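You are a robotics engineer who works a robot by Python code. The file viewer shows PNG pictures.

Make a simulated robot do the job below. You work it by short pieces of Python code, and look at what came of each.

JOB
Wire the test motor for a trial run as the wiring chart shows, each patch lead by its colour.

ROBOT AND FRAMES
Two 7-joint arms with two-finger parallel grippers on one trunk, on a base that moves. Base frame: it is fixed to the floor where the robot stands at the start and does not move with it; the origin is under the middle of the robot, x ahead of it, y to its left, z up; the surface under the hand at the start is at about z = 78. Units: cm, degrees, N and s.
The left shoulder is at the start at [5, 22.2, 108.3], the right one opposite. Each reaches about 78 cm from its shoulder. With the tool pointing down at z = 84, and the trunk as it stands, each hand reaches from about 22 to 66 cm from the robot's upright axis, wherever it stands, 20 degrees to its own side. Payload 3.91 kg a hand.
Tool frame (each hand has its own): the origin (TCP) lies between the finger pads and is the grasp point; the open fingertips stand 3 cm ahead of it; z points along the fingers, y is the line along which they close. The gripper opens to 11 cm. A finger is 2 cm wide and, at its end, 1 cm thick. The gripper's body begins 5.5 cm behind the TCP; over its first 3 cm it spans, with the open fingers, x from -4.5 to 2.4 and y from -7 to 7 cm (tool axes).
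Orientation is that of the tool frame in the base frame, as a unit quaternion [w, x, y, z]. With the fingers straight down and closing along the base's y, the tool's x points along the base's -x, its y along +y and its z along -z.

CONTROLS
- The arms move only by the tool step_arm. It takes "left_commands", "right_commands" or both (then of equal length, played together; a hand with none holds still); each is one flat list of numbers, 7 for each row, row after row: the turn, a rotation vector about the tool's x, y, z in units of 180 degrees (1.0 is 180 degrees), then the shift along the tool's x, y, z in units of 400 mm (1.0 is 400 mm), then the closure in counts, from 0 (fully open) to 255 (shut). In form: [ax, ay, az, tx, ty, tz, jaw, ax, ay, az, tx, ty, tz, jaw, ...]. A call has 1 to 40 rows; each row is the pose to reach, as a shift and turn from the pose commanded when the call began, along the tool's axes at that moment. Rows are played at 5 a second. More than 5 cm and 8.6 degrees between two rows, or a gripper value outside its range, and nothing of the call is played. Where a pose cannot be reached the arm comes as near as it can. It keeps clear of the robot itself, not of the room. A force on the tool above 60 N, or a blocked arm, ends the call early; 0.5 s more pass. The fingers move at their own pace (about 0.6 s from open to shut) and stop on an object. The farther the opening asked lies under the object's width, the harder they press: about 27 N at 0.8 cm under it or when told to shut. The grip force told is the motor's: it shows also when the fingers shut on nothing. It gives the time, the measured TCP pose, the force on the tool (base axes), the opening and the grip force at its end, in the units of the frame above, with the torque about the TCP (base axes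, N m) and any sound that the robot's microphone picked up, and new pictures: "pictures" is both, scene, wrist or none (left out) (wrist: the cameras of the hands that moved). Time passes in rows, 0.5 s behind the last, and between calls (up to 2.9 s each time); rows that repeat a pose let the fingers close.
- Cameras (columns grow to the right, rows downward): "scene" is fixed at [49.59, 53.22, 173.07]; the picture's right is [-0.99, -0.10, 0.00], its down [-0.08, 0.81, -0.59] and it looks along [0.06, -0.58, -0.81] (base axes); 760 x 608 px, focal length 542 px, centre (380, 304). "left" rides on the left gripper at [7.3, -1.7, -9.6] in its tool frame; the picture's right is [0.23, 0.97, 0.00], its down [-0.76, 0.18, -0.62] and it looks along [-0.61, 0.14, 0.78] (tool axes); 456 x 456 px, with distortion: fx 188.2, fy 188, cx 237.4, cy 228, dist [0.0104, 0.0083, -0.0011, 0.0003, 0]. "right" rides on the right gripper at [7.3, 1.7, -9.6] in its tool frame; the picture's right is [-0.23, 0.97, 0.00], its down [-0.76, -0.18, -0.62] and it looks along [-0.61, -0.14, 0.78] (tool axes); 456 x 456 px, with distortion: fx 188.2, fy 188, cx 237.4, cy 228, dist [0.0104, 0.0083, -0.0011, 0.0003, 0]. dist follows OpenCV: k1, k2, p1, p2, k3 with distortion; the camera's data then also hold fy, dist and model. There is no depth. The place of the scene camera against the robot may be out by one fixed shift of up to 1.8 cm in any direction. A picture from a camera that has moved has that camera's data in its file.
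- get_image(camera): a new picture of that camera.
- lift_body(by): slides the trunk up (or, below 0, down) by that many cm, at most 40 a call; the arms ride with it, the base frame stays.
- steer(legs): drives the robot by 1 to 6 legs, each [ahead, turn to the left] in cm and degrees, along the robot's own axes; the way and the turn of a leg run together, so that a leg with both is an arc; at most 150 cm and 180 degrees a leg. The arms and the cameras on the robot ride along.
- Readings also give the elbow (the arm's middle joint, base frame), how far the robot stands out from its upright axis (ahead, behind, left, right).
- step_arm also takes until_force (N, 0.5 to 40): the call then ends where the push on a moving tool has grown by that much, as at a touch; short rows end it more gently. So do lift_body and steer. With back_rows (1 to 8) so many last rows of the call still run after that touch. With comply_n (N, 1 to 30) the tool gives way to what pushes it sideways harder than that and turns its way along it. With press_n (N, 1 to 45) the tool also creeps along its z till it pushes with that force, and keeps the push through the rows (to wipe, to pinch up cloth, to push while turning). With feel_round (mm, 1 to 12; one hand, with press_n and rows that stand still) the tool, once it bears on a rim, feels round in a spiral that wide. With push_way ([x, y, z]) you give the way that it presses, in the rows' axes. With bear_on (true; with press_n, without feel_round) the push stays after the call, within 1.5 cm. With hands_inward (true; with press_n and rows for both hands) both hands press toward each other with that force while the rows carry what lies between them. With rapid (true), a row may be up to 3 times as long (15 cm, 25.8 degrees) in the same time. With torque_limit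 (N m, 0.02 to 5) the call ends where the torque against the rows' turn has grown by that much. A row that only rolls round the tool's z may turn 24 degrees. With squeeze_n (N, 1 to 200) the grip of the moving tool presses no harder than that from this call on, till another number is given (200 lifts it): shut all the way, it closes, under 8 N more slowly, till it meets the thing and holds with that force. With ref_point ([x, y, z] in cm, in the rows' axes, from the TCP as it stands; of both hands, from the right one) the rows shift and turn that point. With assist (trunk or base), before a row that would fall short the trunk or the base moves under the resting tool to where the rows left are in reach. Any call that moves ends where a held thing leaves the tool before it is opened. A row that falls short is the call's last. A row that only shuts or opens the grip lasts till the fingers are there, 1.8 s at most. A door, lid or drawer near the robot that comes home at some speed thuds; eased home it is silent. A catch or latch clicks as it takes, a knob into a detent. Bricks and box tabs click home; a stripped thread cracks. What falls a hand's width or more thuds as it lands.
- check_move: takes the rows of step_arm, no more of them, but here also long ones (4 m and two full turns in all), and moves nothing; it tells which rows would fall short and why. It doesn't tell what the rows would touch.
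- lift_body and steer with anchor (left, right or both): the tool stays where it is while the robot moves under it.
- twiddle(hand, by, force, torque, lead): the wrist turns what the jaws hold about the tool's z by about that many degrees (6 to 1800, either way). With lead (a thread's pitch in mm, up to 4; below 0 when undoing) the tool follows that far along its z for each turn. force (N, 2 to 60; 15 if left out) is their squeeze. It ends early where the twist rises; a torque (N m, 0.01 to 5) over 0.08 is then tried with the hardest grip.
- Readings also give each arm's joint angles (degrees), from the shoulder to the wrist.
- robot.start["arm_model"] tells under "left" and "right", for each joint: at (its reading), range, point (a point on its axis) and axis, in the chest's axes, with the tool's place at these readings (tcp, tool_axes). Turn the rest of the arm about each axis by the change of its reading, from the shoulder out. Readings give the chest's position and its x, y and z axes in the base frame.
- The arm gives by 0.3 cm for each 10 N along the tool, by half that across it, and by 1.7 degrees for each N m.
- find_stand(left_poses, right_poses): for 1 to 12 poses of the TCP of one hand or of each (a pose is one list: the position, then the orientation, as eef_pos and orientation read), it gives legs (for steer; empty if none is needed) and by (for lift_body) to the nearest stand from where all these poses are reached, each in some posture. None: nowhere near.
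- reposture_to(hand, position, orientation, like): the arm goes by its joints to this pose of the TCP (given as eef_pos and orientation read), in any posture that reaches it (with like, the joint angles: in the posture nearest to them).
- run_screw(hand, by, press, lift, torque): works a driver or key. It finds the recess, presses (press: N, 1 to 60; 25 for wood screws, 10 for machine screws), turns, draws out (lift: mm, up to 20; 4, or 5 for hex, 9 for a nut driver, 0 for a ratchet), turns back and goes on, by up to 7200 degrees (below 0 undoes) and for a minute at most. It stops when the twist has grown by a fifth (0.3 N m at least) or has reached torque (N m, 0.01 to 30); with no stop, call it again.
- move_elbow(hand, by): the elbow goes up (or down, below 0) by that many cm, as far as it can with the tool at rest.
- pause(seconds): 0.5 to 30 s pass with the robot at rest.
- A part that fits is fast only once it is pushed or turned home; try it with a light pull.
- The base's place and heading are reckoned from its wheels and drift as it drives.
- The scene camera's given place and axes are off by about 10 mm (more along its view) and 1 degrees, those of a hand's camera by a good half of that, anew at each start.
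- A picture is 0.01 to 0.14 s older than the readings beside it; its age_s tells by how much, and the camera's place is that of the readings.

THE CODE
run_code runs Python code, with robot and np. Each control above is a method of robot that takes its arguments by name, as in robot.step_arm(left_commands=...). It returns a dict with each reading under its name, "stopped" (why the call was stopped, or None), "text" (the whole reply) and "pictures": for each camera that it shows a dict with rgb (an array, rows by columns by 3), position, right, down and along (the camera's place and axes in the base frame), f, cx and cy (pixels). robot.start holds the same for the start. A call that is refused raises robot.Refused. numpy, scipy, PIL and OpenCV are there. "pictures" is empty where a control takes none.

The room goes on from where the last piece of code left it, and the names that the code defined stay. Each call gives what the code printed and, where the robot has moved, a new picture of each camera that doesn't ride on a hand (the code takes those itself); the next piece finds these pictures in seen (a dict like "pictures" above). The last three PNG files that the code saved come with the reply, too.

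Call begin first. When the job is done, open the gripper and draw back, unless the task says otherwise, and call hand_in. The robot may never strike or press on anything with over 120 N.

Request:
begin()

```text
The code runs in /workdir/runs/start0.
time: 0.0
left_eef_pos: [39.79, 6.95, 114.91]
left_orientation: [0.0, -0.001, 1.0, -0.001]
left_contact_force: [0.3, -1.0, 0.1]
left_moment: [-0.01, 0.04, -0.02]
left_gripper_width: 11.0
left_grasp_force: 0.0
left_joint angles: [115.6, 20.8, -74.5, 85.1, -66.0, 114.9, -106.9]
left_elbow: [30.49, 30.86, 121.31]
right_eef_pos: [37.25, -28.1, 110.1]
right_orientation: [0.0, 0.0, 1.0, 0.0]
right_contact_force: [0.7, 1.3, -0.2]
right_moment: [0.01, -0.01, -0.02]
right_gripper_width: 11.0
right_grasp_force: 0.0
right_joint angles: [-18.7, 130.8, 38.4, 105.4, -49.6, 91.3, -143.6]
right_elbow: [12.89, -43.77, 127.27]
trunk travel left (down, up): [-32.5, 15.7]
robot x, y, heading: [-0.25, 0.21, 0.1]
stands out: [44.3, 29.3, 37.8, 51.4]
chest position: [-0.03, 0.05, 108.24]
chest axes: [[1.0, 0.0, 0.0], [0.0, 1.0, 0.0], [0.0, 0.0, 1.0]]
at 0 s; pictures: scene
```

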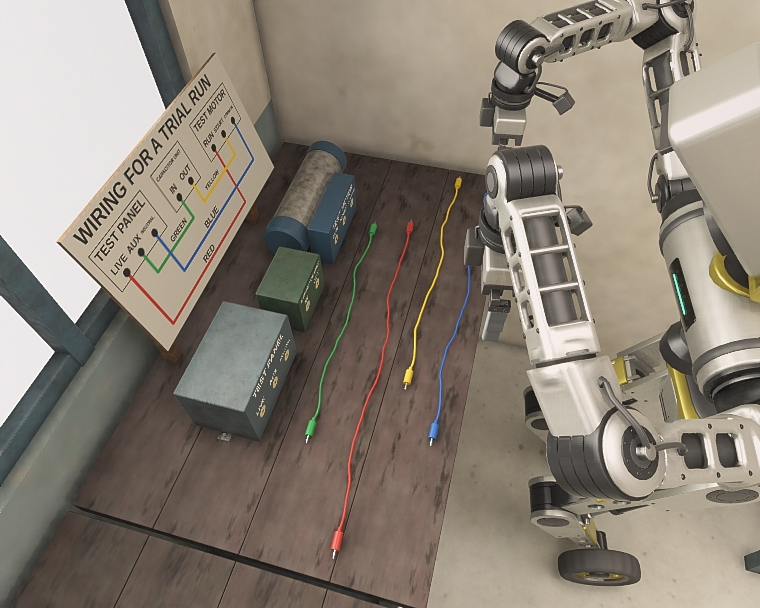

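```python
from PIL import Image
import cv2
print(robot.start.keys())
print(robot.start['arm_model'])
for c in ['scene','left','right']:
    r=robot.get_image(camera=c)
    p=r['pictures'][c]
    print(c,{k:v for k,v in p.items() if k!='rgb'})
    im=Image.fromarray(p['rgb'])
    im=im.resize((im.width*2,im.height*2),Image.LANCZOS)
    im.save(c+'.png')
print(r.keys())
```

```text
dict_keys(['stopped', 'text', 'time', 'left_eef_pos', 'left_orientation', 'left_contact_force', 'left_moment', 'left_gripper_width', 'left_grasp_force', 'left_joint angles', 'left_elbow', 'right_eef_pos', 'right_orientation', 'right_contact_force', 'right_moment', 'right_gripper_width', 'right_grasp_force', 'right_joint angles', 'right_elbow', 'trunk travel left (down, up)', 'robot x, y, heading', 'stands out', 'chest position', 'chest axes', 'pictures', 'arm_model'])
{'left': {'at': [115.59, 20.83, -74.47, 85.08, -66.0, 114.94, -106.93], 'range': [[-66.0, 170.0], [-23.0, 147.0], [-147.0, 147.0], [2.0, 144.0], [-164.0, 164.0], [-115.0, 115.0], [-172.0, 172.0]], 'point': [[5.0, 15.78, 0.0], [5.0, 22.22, 0.0], [12.53, 25.4, 3.6], [30.47, 31.01, 12.79], [34.56, 23.88, 17.42], [39.75, 6.91, 25.7], [39.76, 6.9, 20.2]], 'axis': [[0.0, -1.0, 0.0], [-0.4319, 0.0, 0.9019], [-0.843, -0.3556, -0.4037], [0.502, -0.2503, -0.8279], [-0.265, 0.8666, -0.4227], [0.9563, 0.2925, 0.0002], [-0.0005, 0.001, 1.0]], 'slides': [False, False, False, False, False, False, False], 'tcp': [39.76, 6.89, 6.7], 'tool_axes': [[-1.0, -0.0014, -0.0005], [-0.0014, 1.0, -0.001], [0.0005, -0.001, -1.0]]}, 'right': {'at': [-18.72, 130.76, 38.43, 105.37, -49.63, 91.33, -143.62], 'range': [[-66.0, 170.0], [-23.0, 147.0], [-147.0, 147.0], [2.0, 144.0], [-164.0, 164.0], [-115.0, 115.0], [-172.0, 172.0]], 'point': [[5.0, -15.78, 0.0], [5.0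, -22.22, 0.0], [6.87, -28.99, 5.52], [13.02, -43.95, 18.79], [21.32, -39.74, 20.31], [37.1, -28.15, 20.77], [37.1, -28.15, 15.27]], 'axis': [[0.0, -1.0, 0.0], [-0.9471, 0.0, 0.321], [0.2096, -0.7574, 0.6184], [-0.3982, 0.5115, 0.7614], [0.8056, 0.5921, 0.0236], [-0.5922, 0.8058, -0.0003], [0.0005, 0.0, -1.0]], 'slides': [False, False, False, False, False, False, False], 'tcp': [37.11, -28.15, 1.77], 'tool_axes': [[-1.0, 0.0011, -0.0005], [0.0011, 1.0, 0.0], [0.0005, 0.0, -1.0]]}}
scene {'position': array([ 49.59,  53.22, 173.07]), 'right': array([-0.995, -0.1  ,  0.   ]), 'down': array([-0.081 ,  0.8059, -0.5865]), 'along': array([ 0.0586, -0.5836, -0.81  ]), 'f': 541.7, 'cx': 380.0, 'cy': 304.0, 'age_s': 0.105}
left {'position': array([ 32.43,   5.18, 124.58]), 'right': array([-2.274e-01,  9.738e-01, -5.000e-04]), 'down': array([0.7604, 0.1779, 0.6245]), 'along': array([ 0.6083,  0.1415, -0.781 ]), 'f': 188.2, 'cx': 237.4, 'cy': 228.0, 'fy': 188.0, 'dist': array([ 0.0104,  0.0083, -0.0011,  0.0003,  0.    ]), 'model': 'radial', 'age_s': 0.023}
right {'position': array([ 29.79, -26.47, 119.72]), 'right': array([2.276e-01, 9.738e-01, 3.000e-04]), 'down': array([ 0.7622, -0.1783,  0.6223]), 'along': array([ 0.606 , -0.1414, -0.7829]), 'f': 188.2, 'cx': 237.4, 'cy': 228.0, 'fy': 188.0, 'dist': array([ 0.0104,  0.0083, -0.0011,  0.0003,  0.    ]), 'model': 'radial', 'age_s': 0.016}
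dict_keys(['stopped', 'text', 'taken', 'pictures'])
at 0 s; pictures: scene.png, left.png, right.png
```

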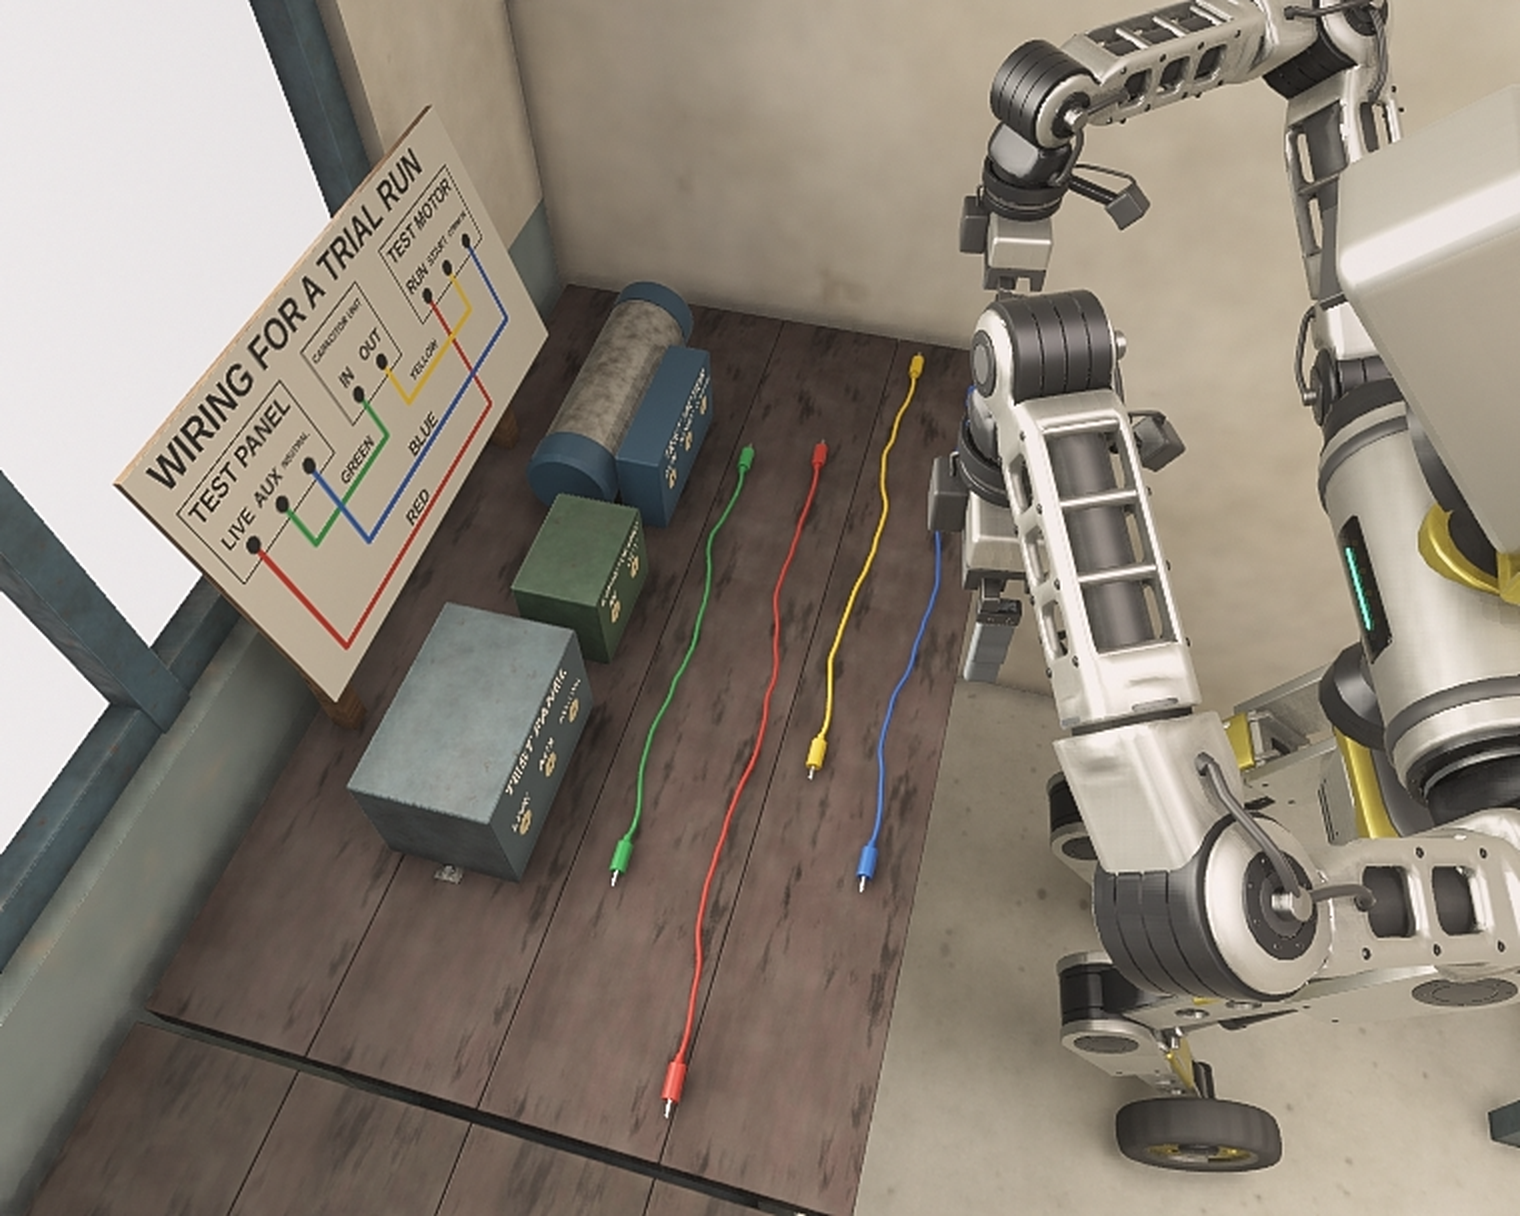

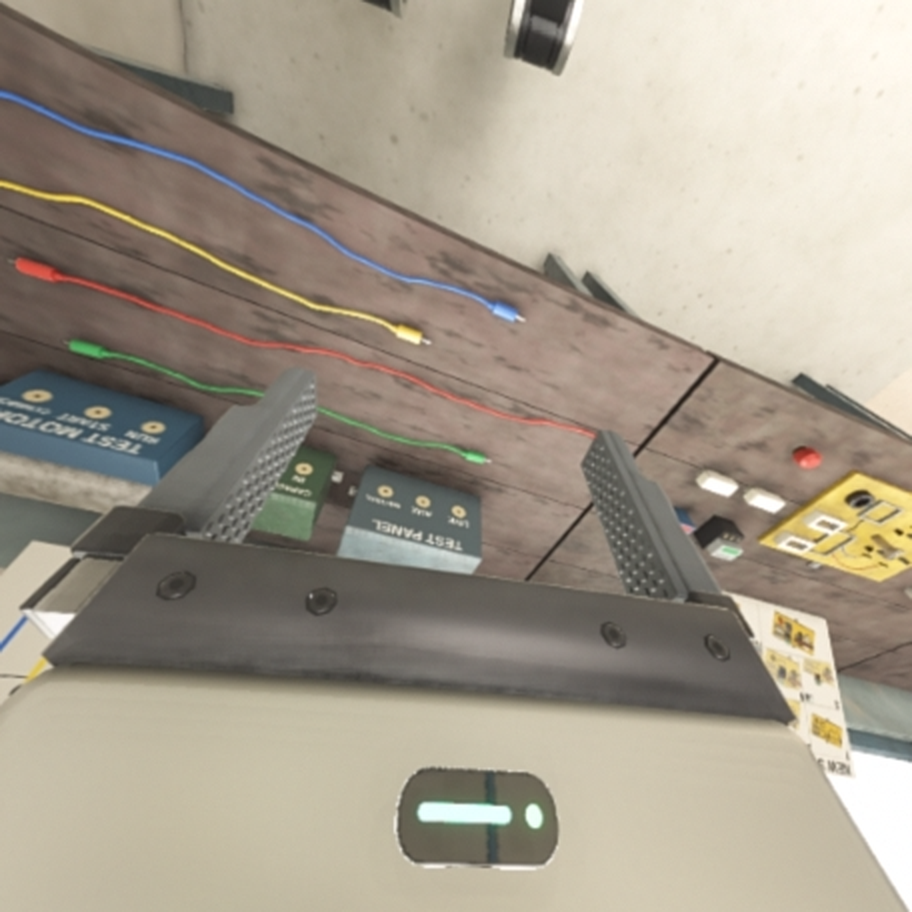

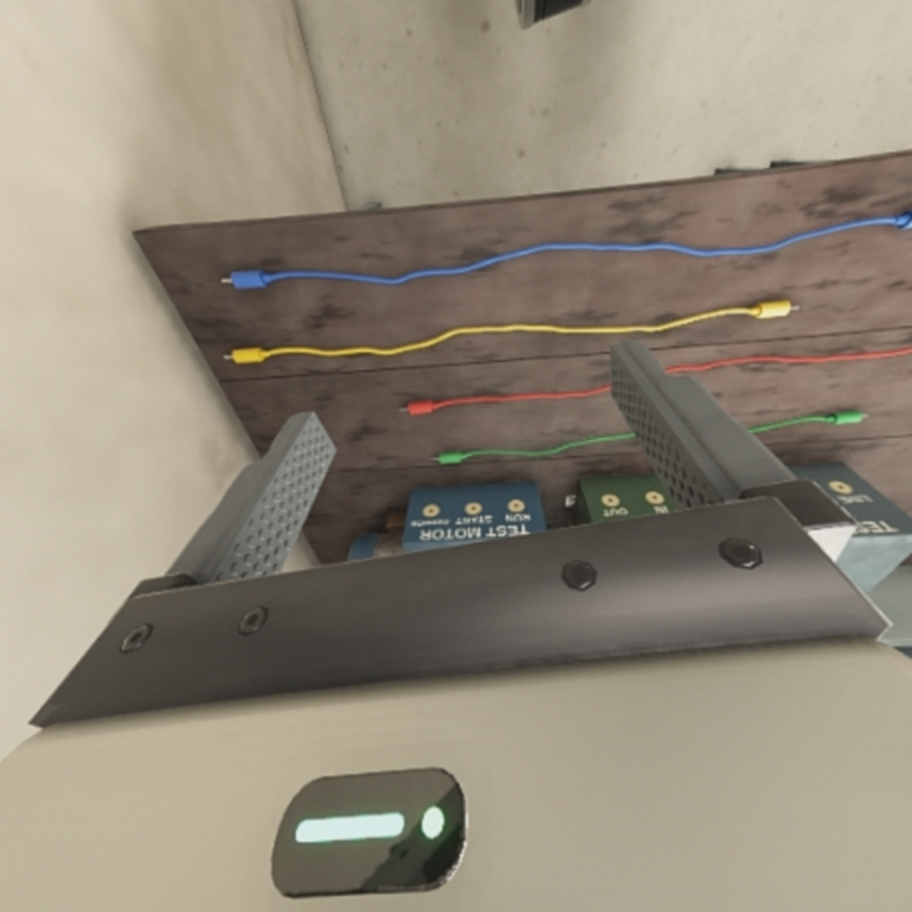

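```python
from scipy.spatial.transform import Rotation as Rot, Slerp
import copy
np.set_printoptions(precision=2,suppress=True,linewidth=150)
P0={c:robot.get_image(camera=c)['pictures'][c] for c in ['scene','left','right']}
def Kmat(p): return np.array([[p['f'],0,p['cx']],[0,p.get('fy',p['f']),p['cy']],[0,0,1.]])
def ray(p,u,v):
    if 'dist' in p:
        x,y=cv2.undistortPoints(np.array([[[u,v]]],float),Kmat(p),np.array(p['dist'],float))[0,0]
    else: x,y=(u-p['cx'])/p['f'],(v-p['cy'])/p['f']
    d=x*np.array(p['right'])+y*np.array(p['down'])+np.array(p['along'])
    return np.array(p['position'],float),d/np.linalg.norm(d)
def onz(p,u,v,z):
    o,d=ray(p,u,v); return o+d*(z-o[2])/d[2]
def onx(p,u,v,x):
    o,d=ray(p,u,v); return o+d*(x-o[0])/d[0]
def proj(p,X):
    X=np.atleast_2d(X)-p['position']
    c=np.stack([X@p['right'],X@p['down'],X@p['along']],1)
    uv,_=cv2.projectPoints(c.astype(float),np.zeros(3),np.zeros(3),Kmat(p),np.array(p.get('dist',np.zeros(5)),float))
    return uv.reshape(-1,2).squeeze()
def tri(obs):
    A=np.zeros((3,3));b=np.zeros(3)
    R=[ray(*o) for o in obs]
    for o,d in R:
        M=np.eye(3)-np.outer(d,d);A+=M;b+=M@o
    X=np.linalg.solve(A,b)
    return X,[np.linalg.norm(np.cross(X-o,d)) for o,d in R]
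def crop(p,box,s,name):
    im=Image.fromarray(p['rgb'] if isinstance(p,dict) else p).crop(box); im=im.resize((int(im.width*s),int(im.height*s)),Image.BICUBIC); im.save(name); return im
S=P0['scene']
src=np.float32([[58,242],[214,54],[274,168],[168,350]])
H=cv2.getPerspectiveTransform(src,np.float32([[0,0],[1200,0],[1200,650],[0,650]]))
Image.fromarray(cv2.warpPerspective(S['rgb'],H,(1200,650),flags=cv2.INTER_CUBIC)).save('chart.png')
for n,(u,v) in dict(gL=(310,428),gR=(373,229),rL=(337,541),rR=(410,227),yL=(408,376),yR=(458,183),bL=(434,431),panelc=(260,440),panelc2=(297,362),cap=(305,330),mot=(333,263),edge1=(428,608),edge2=(484,345),corner=(285,142)).items():
    print(n,onz(S,u,v,78.5))
L=P0['left'];R=P0['right']
print('LIVE',tri([(S,262,411),(L,229.5,256),(R,420,243.5)]))
print('AUX',tri([(S,275,382),(L,211.5,250.5)]))
print('NEU',tri([(S,287,355),(L,192.5,245.5)]))
print('IN',tri([(S,308,304),(L,151.5,234.5),(R,327.5,249)]))
print('OUT',tri([(S,317,283),(R,305,250)]))
print('RUN',tri([(S,336,238),(L,76,214),(R,258,253)]))
print('START',tri([(S,344,220),(L,49,206),(R,236.5,254)]))
print('COMMON',tri([(S,352,202),(L,18,198),(R,215,255)]))
print('yL',tri([(S,408,376),(L,204,167),(R,387,155)]))
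print('gR',tri([(S,373,229),(L,43,174),(R,225,229)]))
print('yR',tri([(S,458,183),(R,123,178)]))
print('bR',onz(R,123,139.5,78.7), 'wall',onz(R,67,116,78),onz(R,130,225,78))
```

```text
gL [66.48 14.54 78.5 ]
gR [ 60.32 -36.82  78.5 ]
rL [58.65 33.44 78.5 ]
rR [ 51.54 -38.36  78.5 ]
yL [49.21  1.92 78.5 ]
yR [ 40.32 -55.14  78.5 ]
bL [43.64 12.83 78.5 ]
panelc [75.15 17.74 78.5 ]
panelc2 [71.52  1.   78.5 ]
cap [71.31 -6.7  78.5 ]
mot [ 68.25 -25.33  78.5 ]
edge1 [43.36 41.58 78.5 ]
edge2 [34.25 -6.75 78.5 ]
corner [ 87.94 -67.05  78.5 ]
LIVE (array([75.52, 13.24, 82.57]), [np.float64(0.7638470488836628), np.float64(1.1491670534470178), np.float64(0.4869113543090646)])
AUX (array([74.18,  7.46, 83.38]), [np.float64(0.8626774450124403), np.float64(0.8626774450124288)])
NEU (array([73.  ,  1.68, 83.75]), [np.float64(0.8816195052176483), np.float64(0.8816195052176647)])
IN (array([ 71.28, -10.57,  83.26]), [np.float64(0.6476128837025382), np.float64(0.962475830241561), np.float64(0.4790979649013697)])
OUT (array([ 70.25, -16.53,  82.4 ]), [np.float64(0.29367242604733135), np.float64(0.29367242604730903)])
RUN (array([ 68.27, -29.15,  83.43]), [np.float64(0.6678343937358164), np.float64(0.9756445935547569), np.float64(0.5264749813142716)])
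START (array([ 67.3 , -35.  ,  83.33]), [np.float64(0.6809732341648324), np.float64(0.943753517611714), np.float64(0.5247526042046403)])
COMMON (array([ 66.21, -40.84,  83.54]), [np.float64(0.6765058394423976), np.float64(1.0289146490748011), np.float64(0.5915596605618128)])
yL (array([49.96,  1.46, 78.77]), [np.float64(0.9249638032274449), np.float64(1.1926659197389662), np.float64(0.3648164057959235)])
gR (array([ 60.87, -36.73,  79.38]), [np.float64(0.8130282742819652), np.float64(0.9700107571521794), np.float64(0.505428520357193)])
yR (array([ 40.74, -55.05,  79.23]), [np.float64(0.624501700883246), np.float64(0.6245017008832451)])
bR [ 34.15 -51.13  78.7 ] wall [ 28.39 -59.27  78.  ] [ 54.25 -62.9   78.  ]
at 0 s; pictures: chart.png
```

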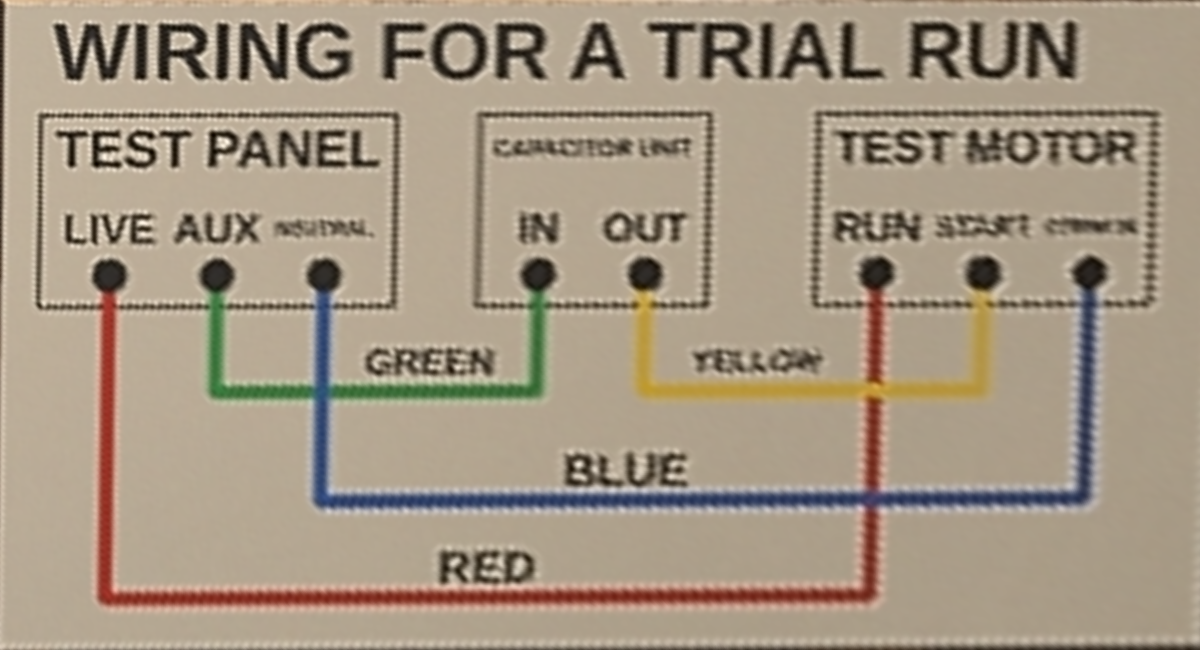

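```python
ST={k:v for k,v in robot.start.items()}
JAW={'left':0,'right':0}
def upd(r):
    for k,v in r.items():
        if k!='pictures': ST[k]=v
    return r
def q2R(q): return Rot.from_quat([q[1],q[2],q[3],q[0]]).as_matrix()
def R2q(M):
    x,y,z,w=Rot.from_matrix(M).as_quat(); return [float(w),float(x),float(y),float(z)]
def pose(h): return np.array(ST[h+'_eef_pos'],float),q2R(ST[h+'_orientation'])
def Rtool(yaw,tilt,flip=True):
    a,t=np.radians([yaw,tilt]); f=np.array([np.cos(a),np.sin(a),0]); l=np.array([-np.sin(a),np.cos(a),0])
    z=f*np.sin(t)-np.array([0,0,1.])*np.cos(t); y=-l if flip else l
    return np.stack([np.cross(y,z),y,z],1)
def jaw_of(w): return float(np.clip(255*(1-w/11.),0,255))
def mkrows(h,wps,jaw=None,step=3.0,astep=7.0,hold=0,p0=None,R0=None):
    if p0 is None: p0,R0=pose(h)
    j=JAW[h] if jaw is None else jaw
    rows=[];pp,Rp=p0,R0
    for p,Rr in wps:
        p=np.array(p,float); Rr=Rp if Rr is None else Rr
        dr=Rot.from_matrix(Rp.T@Rr).as_rotvec()
        n=max(1,int(np.ceil(max(np.linalg.norm(p-pp)/step,np.degrees(np.linalg.norm(dr))/astep))))
        for i in range(1,n+1):
            pi=pp+(p-pp)*i/n; Ri=Rp@Rot.from_rotvec(dr*i/n).as_matrix()
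            rows.append(list(Rot.from_matrix(R0.T@Ri).as_rotvec()/np.pi)+list(R0.T@(pi-p0)/40)+[j])
        pp,Rp=p,Rr
    rows+= [rows[-1]]*hold
    return rows
def flat(rows): return [float(x) for r in rows for x in r]
def brief(h,r=None):
    p,Rr=pose(h)
    print(h,'p',p,'z',Rr[:,2],'F',ST[h+'_contact_force'],'M',ST[h+'_moment'],'w',ST[h+'_gripper_width'],'g',ST[h+'_grasp_force'],'q',ST[h+'_joint angles'],'elb',ST[h+'_elbow'],'stop',ST['stopped'])
def go(h,wps,jaw=None,step=3.0,astep=7.0,hold=0,quiet=False,**kw):
    rows=mkrows(h,wps,jaw,step,astep,hold)
    assert len(rows)<=40,len(rows)
    r=upd(robot.step_arm(**{h+'_commands':flat(rows)},**kw))
    if jaw is not None: JAW[h]=jaw
    if not quiet: brief(h)
    extra=[l for l in r['text'].split('\n') if not l.startswith(('left_','right_','time','trunk','robot x','stands','chest'))]
    if extra and not quiet: print(extra)
    return r
def chk(h,wps,**kw):
    rows=mkrows(h,wps,**kw)
    r=robot.check_move(**{h+'_commands':flat(rows)}); print(len(rows),r['text']); return r
def pl(p,Rr): return [float(x) for x in p]+R2q(Rr)
YAW=-9.8
def tcp_for(g,Rr,d=2.2): return np.array(g)-Rr[:,2]*d
Lp=[];Rp=[]
for g in [(66.5,14.5,78.8),(58.6,33.4,78.8),(49.5,1.7,78.8),(43.6,12.8,78.8)]:
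    Rr=Rtool(YAW+90,45); Lp.append(pl(tcp_for(g,Rr),Rr))
for g in [(73.5,13.5,83.3),(71,2,83.3),(68.3,-16,83.3)]:
    Rr=Rtool(YAW,45); Lp.append(pl(tcp_for(g,Rr),Rr))
for g in [(60.5,-36.8,78.8),(51.5,-38.4,78.8),(40.5,-55,78.8),(34.2,-51,78.8)]:
    Rr=Rtool(YAW-90,45); Rp.append(pl(tcp_for(g,Rr),Rr))
for g in [(69.3,-10.3,83.3),(64.2,-40.5,83.3)]:
    Rr=Rtool(YAW,45); Rp.append(pl(tcp_for(g,Rr),Rr))
print(robot.find_stand(left_poses=Lp,right_poses=Rp)['text'])
print('wheel',onz(S,598,567,8),onz(S,558,567,8), 'hub',onz(S,556,520,30))
```

```text
legs: [[22.5, 0.0]]
by: 0.0
wheel [-7.88 18.15  8.  ] [ 3.2  19.27  8.  ] hub [ 8.89 12.82 30.  ]
at 0 s; pictures: scene
```

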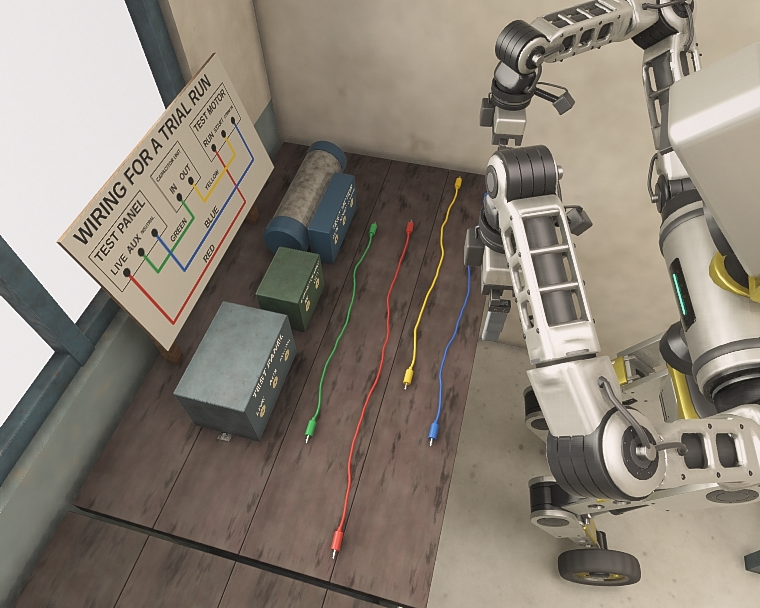

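```python
from scipy.optimize import least_squares
AM=robot.start['arm_model']
def fk(h,q,chest=None,CA=None,pts=False):
    m=AM[h]; Rm=np.eye(3); t=np.zeros(3); P=[]
    for i in range(7):
        a=np.array(m['axis'][i]); a=a/np.linalg.norm(a); p=np.array(m['point'][i])
        P.append(Rm@p+t)
        th=np.radians(q[i]-m['at'][i]); K=np.array([[0,-a[2],a[1]],[a[2],0,-a[0]],[-a[1],a[0],0]])
        Ri=np.eye(3)+np.sin(th)*K+(1-np.cos(th))*K@K
        t=Rm@(p-Ri@p)+t; Rm=Rm@Ri
    if chest is None: chest=np.array(ST['chest position']); CA=np.array(ST['chest axes']).T
    pos=CA@(Rm@np.array(m['tcp'])+t)+chest; Ro=CA@Rm@np.array(m['tool_axes']).T
    if pts: return pos,Ro,[CA@x+chest for x in P]
    return pos,Ro
def Rz(d): return Rot.from_euler('z',d,degrees=True).as_matrix()
def ik(h,p,Rr,q0,chest=None,CA=None,marg=4,reg=0.002):
    rg=np.array(AM[h]['range']); lo=rg[:,0]+marg; hi=rg[:,1]-marg
    q0=np.clip(q0,lo+.01,hi-.01)
    def f(q):
        pp,RR=fk(h,q,chest,CA)
        return np.r_[pp-p,20*Rot.from_matrix(RR.T@Rr).as_rotvec(),reg*(q-q0)]
    s=least_squares(f,q0,bounds=(lo,hi),max_nfev=60,xtol=1e-4)
    return s.x,np.linalg.norm(s.fun[:6])
for h in ['left','right']:
    print(fk(h,ST[h+'_joint angles']))
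    P=np.array(AM[h]['point']); print(np.linalg.norm(P[3]-P[1]),np.linalg.norm(P[5]-P[3]),np.linalg.norm(np.array(AM[h]['tcp'])-P[5]))
    for q2 in (2,10,20,30,144):
        q=np.array(ST[h+'_joint angles']);q[3]=q2; _,_,P=fk(h,q,pts=True); print(q2,np.linalg.norm(P[5]-P[1]))
# wrist distances
for dx in (0,8,12):
  ch=np.array([dx*np.cos(np.radians(YAW)),dx*np.sin(np.radians(YAW)),108.2]);CA=Rz(YAW)
  for h,PP,s in (('left',Lp,1),('right',Rp,-1)):
    sh=ch+CA@np.array([5,22.2*s,0])
    print(dx,h,[round(float(np.linalg.norm(np.array(p[:3])-19*q2R(p[3:])[:,2]-sh)),1) for p in PP])
```

```text
(array([ 39.72,   6.91, 114.93]), array([[-1., -0.,  0.],
       [-0.,  1., -0.],
       [-0., -0., -1.]]))
29.82564500559879 28.872071280045013 19.00001315789018
2 58.62250759609459
10 58.68692357758488
20 58.365575327678336
30 57.60014996920438
144 21.912456501953333
(array([ 37.07, -28.08, 110.  ]), array([[-1.,  0.,  0.],
       [ 0.,  1., -0.],
       [-0., -0., -1.]]))
29.825784147277673 28.86878591143036 19.000002631578763
2 58.61868723006281
10 58.684032907969744
20 58.36386681464184
30 57.5996374779805
144 21.923809154954014
0 left [60.9, 49.5, 53.2, 42.2, 51.2, 51.3, 57.4]
0 right [63.6, 54.8, 47.6, 40.7, 56.3, 51.6]
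8 left [53.4, 42.0, 46.9, 35.7, 43.4, 43.6, 50.6]
8 right [55.9, 47.3, 40.3, 33.5, 49.3, 43.8]
12 left [49.6, 38.3, 44.0, 32.7, 39.6, 39.8, 47.3]
12 right [52.2, 43.5, 36.8, 30.1, 46.0, 40.0]
at 0 s; pictures: none, as the robot has not moved
```

```python
import time
PL=dict(gL=(66.5,14.5),rL=(58.6,33.4),yL=(49.5,1.7),bL=(43.6,12.8),gR=(60.5,-36.8),rR=(51.5,-38.4),yR=(40.5,-55),bR=(34.2,-51))
SK=dict(gL=(74.2,7.5),rL=(75.5,13.2),yL=(70.3,-16.5),bL=(73,1.7),gR=(71.3,-10.6),rR=(68.3,-29.2),yR=(67.3,-35),bR=(66.2,-40.8))
e1=Rz(YAW)[:,0];e2=Rz(YAW)[:,1];e3=np.array([0,0,1.])
rng=np.random.default_rng(0)
seeds=[[40,20,-20,70,0,40,70],[60,50,-50,80,-40,60,0],[30,60,-30,80,30,50,0],[0,100,30,90,-50,70,40]]
def best(h,p,Rr,ch,CA):
    out=[]
    for s in seeds:
        for sg in (1,-1):
            s2=np.array(s,float); s2[6]*=sg
            q,e=ik(h,p,Rr,s2,ch,CA); out.append((round(e,1),np.abs(q/np.array([170,147,147,144,164,115,172])).max(),q))
    out.sort(key=lambda x:x[:2]); return out[0]
t0=time.time()
ch=np.array([10*e1[0],10*e1[1],108.2]);CA=Rz(YAW)
for k in PL:
    for h in ('left','right'):
        Rr=Rtool(YAW+(90 if k[1]=='L' else -90),45); a=best(h,tcp_for(list(PL[k])+[78.8],Rr),Rr,ch,CA)
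        Rr=Rtool(YAW,45); b=best(h,tcp_for(np.array(list(SK[k])+[83.3])-2*e1,Rr),Rr,ch,CA)
        print(k,h,'pick',a[0],a[2].round(),'ins',b[0],b[2].round())
print(time.time()-t0)
```

```text
gL left pick 0.0 [  86.   16. -114.   65. -111.  101.  142.] ins 0.0 [  55.   41.  -61.   99.   30.  -69. -126.]
gL right pick 1.8 [ 73. -19. -90.  29. -65.  45. -59.] ins 3.5 [  75.  -19.  -90.   50.   32.  -65. -101.]
rL left pick 0.0 [ 26. -19.  29. 101. 113.  86.  49.] ins 0.0 [  53.   49.  -59.   98.   35.  -62. -132.]
rL right pick 10.2 [  64.  -19.  -90.   57. -104.   29.  -17.] ins 7.7 [  75.  -19.  -90.   52.   30.  -59. -100.]
yL left pick 0.0 [  86.    2. -114.   86.   85. -111.   -4.] ins 0.0 [ 81.   4. -97.  74.  38. -71. -96.]
yL right pick 0.0 [  48.   21.  -68.  101. -110.   59.  -24.] ins 0.0 [ 81.  19. -97.  88.  37. -68. -97.]
bL left pick 0.0 [  87.   21. -117.  117.   81. -111.   10.] ins 0.0 [  56.   32.  -63.   97.   25.  -74. -122.]
bL right pick 0.0 [  55.    7.  -84.  101. -125.   52.    1.] ins 0.0 [  76.  -17.  -89.   50.   32.  -71. -102.]
gR left pick 3.6 [ 73. -19. -90.  27. -63.  44. -61.] ins 0.0 [ 82.  15. -98.  84.  37. -69. -96.]
gR right pick 0.0 [ 48. -19.  11.  54. 113.  99.  85.] ins 0.0 [ 81.   8. -97.  79.  38. -70. -96.]
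rR left pick 1.0 [ 71. -19. -90.  40. -77.  42. -44.] ins 1.7 [  76.  -19.  -90.   48.   33.  -67. -103.]
rR right pick 0.0 [ 28. -19.   5.  86. 113. 103.  70.] ins 0.0 [  56.   37.  -62.   97.   28.  -71. -125.]
yR left pick 13.5 [  61.  -19.  -90.   61. -112.   27.  -10.] ins 5.8 [  75.  -19.  -90.   50.   31.  -62. -101.]
yR right pick 0.0 [ 28. -19.  39. 106. 116.  80.  40.] ins 0.0 [  54.   45.  -60.   98.   33.  -65. -129.]
bR left pick 9.9 [  57.  -19.  -90.   68. -123.   31.   -2.] ins 10.0 [ 74. -19. -90.  52.  30. -57. -99.]
bR right pick 0.0 [ 11. -19.  29. 122. 122.  88.  41.] ins 0.0 [  52.   52.  -57.   97.   39.  -59. -135.]
10.960572004318237
at 0 s; pictures: none, as the robot has not moved
```

```python
TF=Rz(YAW)
def ik2(h,p,Rr,q0,ch,CA):
    rg=np.array(AM[h]['range']); lo=rg[:,0]+3; hi=rg[:,1]-3; mid=rg.mean(1); half=(rg[:,1]-rg[:,0])/2
    q0=np.clip(q0,lo+.01,hi-.01)
    def f(q):
        pp,RR,P=fk(h,q,ch,CA,True)
        ey=(TF.T@P[3])[1]
        return np.r_[pp-p,20*Rot.from_matrix(RR.T@Rr).as_rotvec(),0.3*((q-mid)/half)**4,0.1*min(0,ey+38)]
    s=least_squares(f,q0,bounds=(lo,hi),max_nfev=80,xtol=1e-4)
    return s.x,np.linalg.norm(s.fun[:6]),TF.T@fk(h,s.x,ch,CA,True)[2][3]
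HAND=dict(gL='left',rL='left',yL='left',bL='left',gR='right',rR='right',yR='right',bR='right')
for (X,Y,Z,th) in [(11,6,108,35),(12,6,116,35)]:
  print(X,Y,Z,th)
  ch=TF@np.array([X,Y,Z]);CA=Rz(YAW)
  for k in PL:
    h=HAND[k]
    Rr=Rtool(YAW,th); b=ik2(h,tcp_for(np.array(list(SK[k])+[83.3])-2*e1,Rr),Rr,np.array([70,30,-70,80,-120,70,50.]),ch,CA)
    Rr=Rtool(YAW+(90 if k[1]=='L' else -90),th); s=b[0].copy(); s[6]+=70; a=ik2(h,tcp_for(list(PL[k])+[78.8],Rr),Rr,s,ch,CA)
    print(k,h,'pick',round(a[1],1),a[0].round(),a[2].round(),'ins',round(b[1],1),b[0].round(),b[2].round())
```

```text
11 6 108 35
gL left pick 0.0 [  90.   13. -116.   68. -100.   95.  146.] [ 45.  33. 107.] ins 0.0 [  87.   34. -100.   93. -127.   64.   71.] [ 42.  43. 106.]
rL left pick 0.0 [  89.   54. -112.  107. -117.   98.  147.] [ 35.  51. 107.] ins 0.0 [  84.   43.  -96.   95. -126.   61.   63.] [ 39.  47. 106.]
yL left pick 0.3 [ 112.  -20. -140.   84.  -57.   75.  169.] [ 42.  17. 117.] ins 0.0 [  86.  -10. -100.   56. -122.   68.   76.] [ 45.  21. 106.]
bL left pick 5.8 [  75.   25.  -98.  113. -105.  112.  169.] [ 43.  39. 101.] ins 0.0 [  89.   24. -103.   89. -126.   65.   77.] [ 44.  39. 107.]
gR right pick 0.0 [  88.   28. -111.   66. -110.   92.  132.] [ 43. -28. 106.] ins 0.0 [  90.   17. -103.   84. -124.   66.   79.] [ 45. -23. 107.]
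rR right pick 0.0 [  90.   45. -113.   94. -114.   95.  143.] [ 38. -36. 107.] ins 0.0 [  83.   47.  -94.   94. -125.   60.   58.] [ 37. -37. 105.]
yR right pick 0.0 [  11.   53.   -5.  102. -161.  108.   93.] [ 21. -40.  91.] ins 0.0 [  58.   51.  -59.   93. -130.   68.   39.] [ 34. -38.  98.]
bR right pick 0.1 [  -9.   54.    7.  119. -159.  112.   99.] [ 15. -41.  91.] ins 0.0 [  45.   50.  -37.   89. -132.   71.   23.] [ 31. -38.  95.]
12 6 116 35
gL left pick 0.0 [  77.   12. -110.   62. -111.   93.  146.] [ 46.  33. 109.] ins 0.0 [  78.   33. -103.   90. -136.   58.   76.] [ 42.  43. 110.]
rL left pick 0.0 [  71.   52. -104.  101. -128.   94.  148.] [ 36.  51. 109.] ins 0.0 [  75.   41.  -98.   91. -136.   55.   68.] [ 40.  46. 110.]
yL left pick 1.2 [  64.   -2.  -98.   76. -118.  112.  169.] [ 44.  25. 103.] ins 0.0 [  77.  -12. -104.   52. -130.   63.   80.] [ 45.  20. 109.]
bL left pick 4.5 [  56.   25.  -94.  109. -125.  112.  169.] [ 40.  39. 100.] ins 0.0 [  81.   23. -106.   86. -135.   60.   82.] [ 45.  38. 111.]
gR right pick 0.0 [  76.   26. -107.   60. -117.   87.  133.] [ 44. -27. 109.] ins 0.0 [  81.   16. -107.   81. -133.   60.   84.] [ 46. -22. 111.]
rR right pick 0.0 [  75.   43. -106.   88. -123.   91.  144.] [ 39. -35. 109.] ins 0.0 [  73.   46.  -96.   91. -135.   53.   63.] [ 38. -36. 109.]
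yR right pick 0.0 [   6.   53.  -14.   95. -161.   96.  101.] [ 21. -40.  98.] ins 0.0 [  56.   51.  -71.   90. -135.   55.   45.] [ 34. -38. 105.]
bR right pick 0.0 [ -14.   56.   -4.  112. -161.   99.  109.] [ 15. -41.  99.] ins 0.0 [  38.   50.  -42.   86. -135.   59.   26.] [ 31. -38. 101.]
at 0 s; pictures: none, as the robot has not moved
```

```python
T=lambda p: TF.T@np.array(p,float)
B=lambda *p: TF@np.array(p,float).ravel()
print('wall floor',T(onz(R,149,3,0)),T(onz(R,171,100,0)))
print('table right edge',T(onz(R,67,116,78)),T(onz(R,130,225,78)))
print('front edge',T(onz(R,200,102,78)),T(onz(R,450,76,78)),T(onz(L,100,57,78)),T(onz(L,350,176,78)))
print('base parts in left cam',T(onz(L,272,35,20)),T(onz(L,272,35,40)),T(onz(L,272,35,0)))
for h in ('left','right'): print(h,[T(x).round() for x in fk(h,ST[h+'_joint angles'],pts=True)[2]])
```

```text
wall floor [  9.49 -55.79   0.  ] [ 41.28 -56.28   0.  ]
table right edge [ 38.06 -53.57  78.  ] [ 64.16 -52.75  78.  ]
front edge [ 37.02 -28.08  78.  ] [36.57 14.57 78.  ] [ 38.67 -13.16  78.  ] [38.24 45.17 78.  ]
base parts in left cam [15.02 18.25 20.  ] [18.09 16.79 40.  ] [11.95 19.7   0.  ]
left [array([  2.,  16., 108.]), array([  1.,  23., 108.]), array([  8.,  27., 112.]), array([ 25.,  36., 121.]), array([ 30.,  29., 126.]), array([ 38.,  14., 134.]), array([ 38.,  14., 128.])]
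right [array([  8., -15., 108.]), array([  9., -21., 108.]), array([ 12., -27., 114.]), array([ 20., -41., 127.]), array([ 28., -35., 129.]), array([ 41., -21., 129.]), array([ 41., -21., 124.])]
at 0 s; pictures: none, as the robot has not moved
```

```python
r=upd(robot.steer(legs=[[0,22],[12.5,0],[0,-32]]))
print(r['text'])
```

```text
time: 4.2
left_eef_pos: [51.81, 4.58, 115.15]
left_orientation: [0.0, 0.087, 0.996, -0.001]
left_contact_force: [-0.6, 0.1, -0.3]
left_moment: [-0.01, -0.02, -0.02]
left_gripper_width: 11.0
left_grasp_force: 0.0
left_joint angles: [115.6, 20.8, -74.4, 85.1, -66.0, 114.9, -106.8]
left_elbow: [46.84, 29.89, 121.06]
right_eef_pos: [43.12, -29.43, 109.94]
right_orientation: [0.0, 0.087, 0.996, 0.001]
right_contact_force: [0.0, -0.2, 0.6]
right_moment: [0.02, 0.01, 0.0]
right_gripper_width: 11.0
right_grasp_force: 0.0
right_joint angles: [-18.7, 130.7, 38.4, 105.4, -49.7, 91.3, -143.6]
right_elbow: [16.44, -40.6, 127.17]
trunk travel left (down, up): [-32.5, 15.7]
robot x, y, heading: [11.58, 4.78, -10.0]
stands out: [44.2, 29.3, 37.7, 51.5]
chest position: [11.45, 4.86, 108.29]
chest axes: [[0.9847, -0.1744, 0.0], [0.1744, 0.9847, 0.0001], [0.0, -0.0001, 1.0]]
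at 4 s; pictures: scene
```

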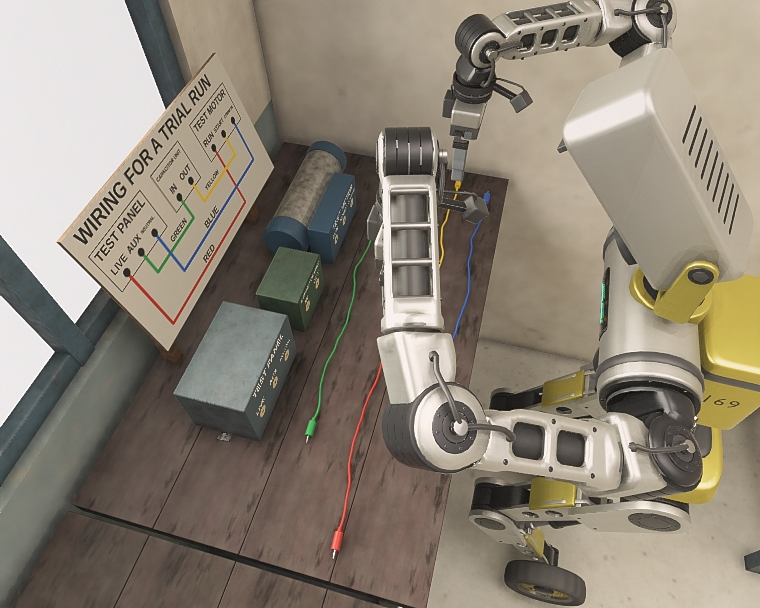

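```python
def cur_chest(): return np.array(ST['chest position']),np.array(ST['chest axes']).T
def RT(yaw,tilt,flip=True): return Rtool(YAW+yaw,tilt,flip)
def preview(h,q1,n=8):
    q0=np.array(ST[h+'_joint angles'])
    for s in np.linspace(0,1,n):
        p,Rr,P=fk(h,q0+(q1-q0)*s,pts=True)
        print(round(s,2),'tcp',T(p).round(),'wrist',T(P[5]).round(),'elbow',T(P[3]).round(),'cam',T(p+Rr@[7.3,0,-9.6]).round())
ch,CA=cur_chest()
qL=ik2('left',B(56,28,102),RT(0,35),np.array([80,30,-80,90,-120,70,60.]),ch,CA);print(qL);preview('left',qL[0])
qR=ik2('right',B(58,-14,102),RT(0,35),np.array([80,30,-80,90,-120,70,60.]),ch,CA);print(qR);preview('right',qR[0])
```

```text
(array([ 111.67,   58.92,  -94.89,  124.13, -105.06,   80.64,   66.96]), np.float64(0.0019354331753770348), array([ 31.58,  53.33, 114.44]))
0.0 tcp [ 50.  13. 115.] wrist [ 50.  13. 134.] elbow [ 41.  38. 121.] cam [ 43.  13. 125.]
0.14 tcp [ 52.  16. 113.] wrist [ 50.  16. 132.] elbow [ 40.  40. 120.] cam [ 45.  12. 122.]
0.29 tcp [ 54.  18. 111.] wrist [ 50.  18. 130.] elbow [ 39.  43. 120.] cam [ 48.  12. 120.]
0.43 tcp [ 55.  20. 109.] wrist [ 50.  20. 127.] elbow [ 38.  45. 119.] cam [ 51.  13. 118.]
0.57 tcp [ 56.  23. 107.] wrist [ 49.  22. 125.] elbow [ 37.  48. 118.] cam [ 55.  16. 117.]
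0.71 tcp [ 57.  25. 106.] wrist [ 48.  24. 122.] elbow [ 35.  50. 117.] cam [ 57.  19. 116.]
0.86 tcp [ 57.  27. 104.] wrist [ 47.  26. 120.] elbow [ 34.  52. 116.] cam [ 57.  23. 115.]
1.0 tcp [ 56.  28. 102.] wrist [ 45.  28. 118.] elbow [ 32.  53. 114.] cam [ 56.  28. 114.]
(array([ 120.92,   54.01, -107.28,  119.19, -102.48,   73.25,   67.16]), np.float64(0.005436770195194636), array([ 31.9 , -38.53, 117.56]))
0.0 tcp [ 47. -22. 110.] wrist [ 47. -22. 129.] elbow [ 23. -37. 127.] cam [ 40. -22. 120.]
0.14 tcp [ 46. -30. 109.] wrist [ 44. -31. 128.] elbow [ 17. -41. 124.] cam [ 40. -26. 118.]
0.29 tcp [ 46. -35. 106.] wrist [ 41. -37. 124.] elbow [ 14. -44. 118.] cam [ 42. -29. 116.]
0.43 tcp [ 47. -34. 102.] wrist [ 42. -38. 119.] elbow [ 14. -45. 112.] cam [ 46. -30. 113.]
0.57 tcp [ 51. -30.  99.] wrist [ 44. -35. 116.] elbow [ 19. -45. 108.] cam [ 52. -27. 110.]
0.71 tcp [ 54. -23.  98.] wrist [ 47. -28. 115.] elbow [ 24. -44. 108.] cam [ 56. -22. 110.]
0.86 tcp [ 56. -17. 100.] wrist [ 48. -20. 116.] elbow [ 29. -42. 111.] cam [ 58. -17. 112.]
1.0 tcp [ 58. -14. 102.] wrist [ 47. -14. 118.] elbow [ 32. -39. 118.] cam [ 58. -14. 114.]
at 4 s; pictures: none, as the robot has not moved
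```

```python
def repo(h,p,Rr,like):
    r=upd(robot.reposture_to(hand=h,position=[float(x) for x in p],orientation=R2q(Rr),like=[float(x) for x in like])); brief(h); return r
def brief(h,r=None):
    p,Rr=pose(h)
    print(h,'T',T(p),'z',T(Rr[:,2]),'F',T(ST[h+'_contact_force']).round(1),'M',ST[h+'_moment'],'w',ST[h+'_gripper_width'],'g',ST[h+'_grasp_force'],'q',np.round(ST[h+'_joint angles']),'elb',T(ST[h+'_elbow']).round(),'chz',ST['chest position'][2],'stop',ST['stopped'])
repo('left',B(56,28,102),RT(0,35),qL[0])
r=upd(robot.steer(legs=[[0,20]])); print(r['stopped'])
p,Rr=fk('right',qR[0])
repo('right',p,Rr,qR[0])
print(ST['stands out'])
r=upd(robot.steer(legs=[[0,-20]])); print(r['text'])
```

```text
left T [ 55.97  27.97 102.01] z [ 0.57  0.   -0.82] F [ 0.3 -0.6 -0.3] M [0.01, -0.01, 0.0] w 11.0 g 0.0 q [ 110.   59.  -92.  124. -106.   82.   67.] elb [ 32.  53. 114.] chz 108.2 stop None
None
right T [ 62.32   3.74 101.94] z [ 0.54  0.2  -0.82] F [0.4 0.3 0. ] M [0.0, 0.02, 0.0] w 11.0 g 0.0 q [ 117.   55. -103.  119. -104.   76.   67.] elb [ 47. -28. 116.] chz 108.15 stop None
[50.1, 29.3, 52.6, 51.7]
time: 16.8
left_eef_pos: [59.88, 18.17, 101.94]
left_orientation: [0.023, 0.95, -0.081, 0.3]
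left_contact_force: [0.0, -0.3, -0.9]
left_moment: [0.0, 0.0, -0.02]
left_gripper_width: 11.0
left_grasp_force: 0.0
left_joint angles: [109.7, 58.9, -92.3, 124.2, -105.5, 82.1, 66.7]
left_elbow: [40.4, 47.09, 113.91]
right_eef_pos: [54.7, -23.55, 101.84]
right_orientation: [0.027, 0.95, -0.08, 0.3]
right_contact_force: [-0.6, 0.0, -0.5]
right_moment: [0.0, 0.01, -0.01]
right_gripper_width: 11.0
right_grasp_force: 0.1
right_joint angles: [117.2, 54.6, -102.7, 119.4, -103.6, 75.9, 66.7]
right_elbow: [25.47, -43.53, 116.31]
trunk travel left (down, up): [-32.3, 15.9]
robot x, y, heading: [11.47, 4.68, -10.0]
stands out: [50.1, 29.3, 52.6, 51.7]
chest position: [11.4, 4.77, 108.16]
chest axes: [[0.9851, -0.1717, 0.0], [0.1717, 0.9851, 0.0001], [0.0, -0.0001, 1.0]]
at 17 s; pictures: scene
```

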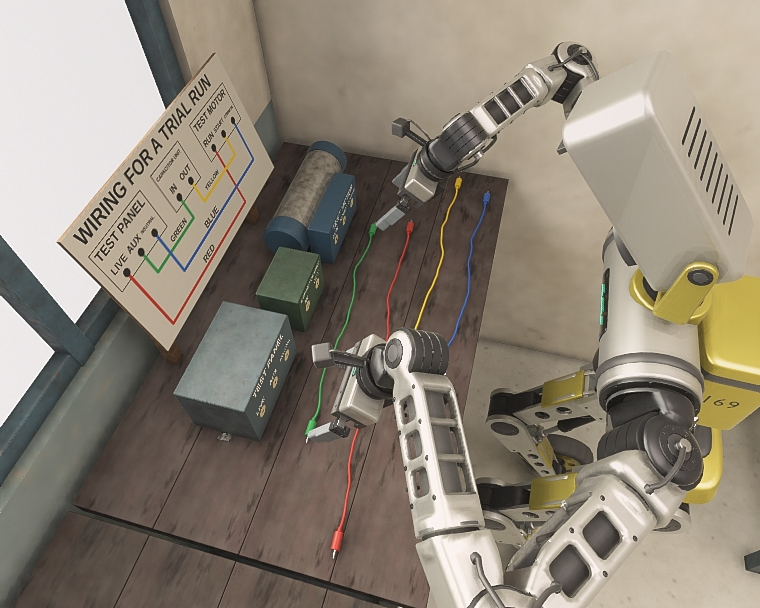

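```python
SHOTS=[]
def snap(h,name=None,s=2):
    p=robot.get_image(camera=h)['pictures'][h]
    p=dict(p); p['hand']=h; p['tcp'],p['R']=pose(h); SHOTS.append(p)
    if name: crop(p,(0,0,456,456),s,name)
    return p
go('left',[(B(60,22,88),RT(0,40))])
snap('left','l.png')
go('right',[(B(60,-20,88),RT(0,40))],step=2)
snap('right','r.png');
```

```text
left T [59.98 21.95 88.05] z [ 0.64 -0.   -0.77] F [-0.1 -0.3 -0.4] M [-0.02, -0.03, -0.02] w 11.0 g 0.0 q [  90.   45. -102.  118. -136.   71.   84.] elb [ 38.  49. 108.] chz 108.5 stop None
["left joints allow a turn about the tool's z of: [280.0, -130.0]"]
right T [ 60.08 -19.95  88.21] z [ 0.64  0.   -0.77] F [0.1 0.2 0. ] M [0.01, 0.01, -0.04] w 11.0 g 0.0 q [  98.   64. -111.  119. -132.   57.   70.] elb [ 30. -41. 110.] chz 108.5 stop None
["right joints allow a turn about the tool's z of: [110.0, -260.0]"]
at 21 s; pictures: scene, l.png, r.png
```

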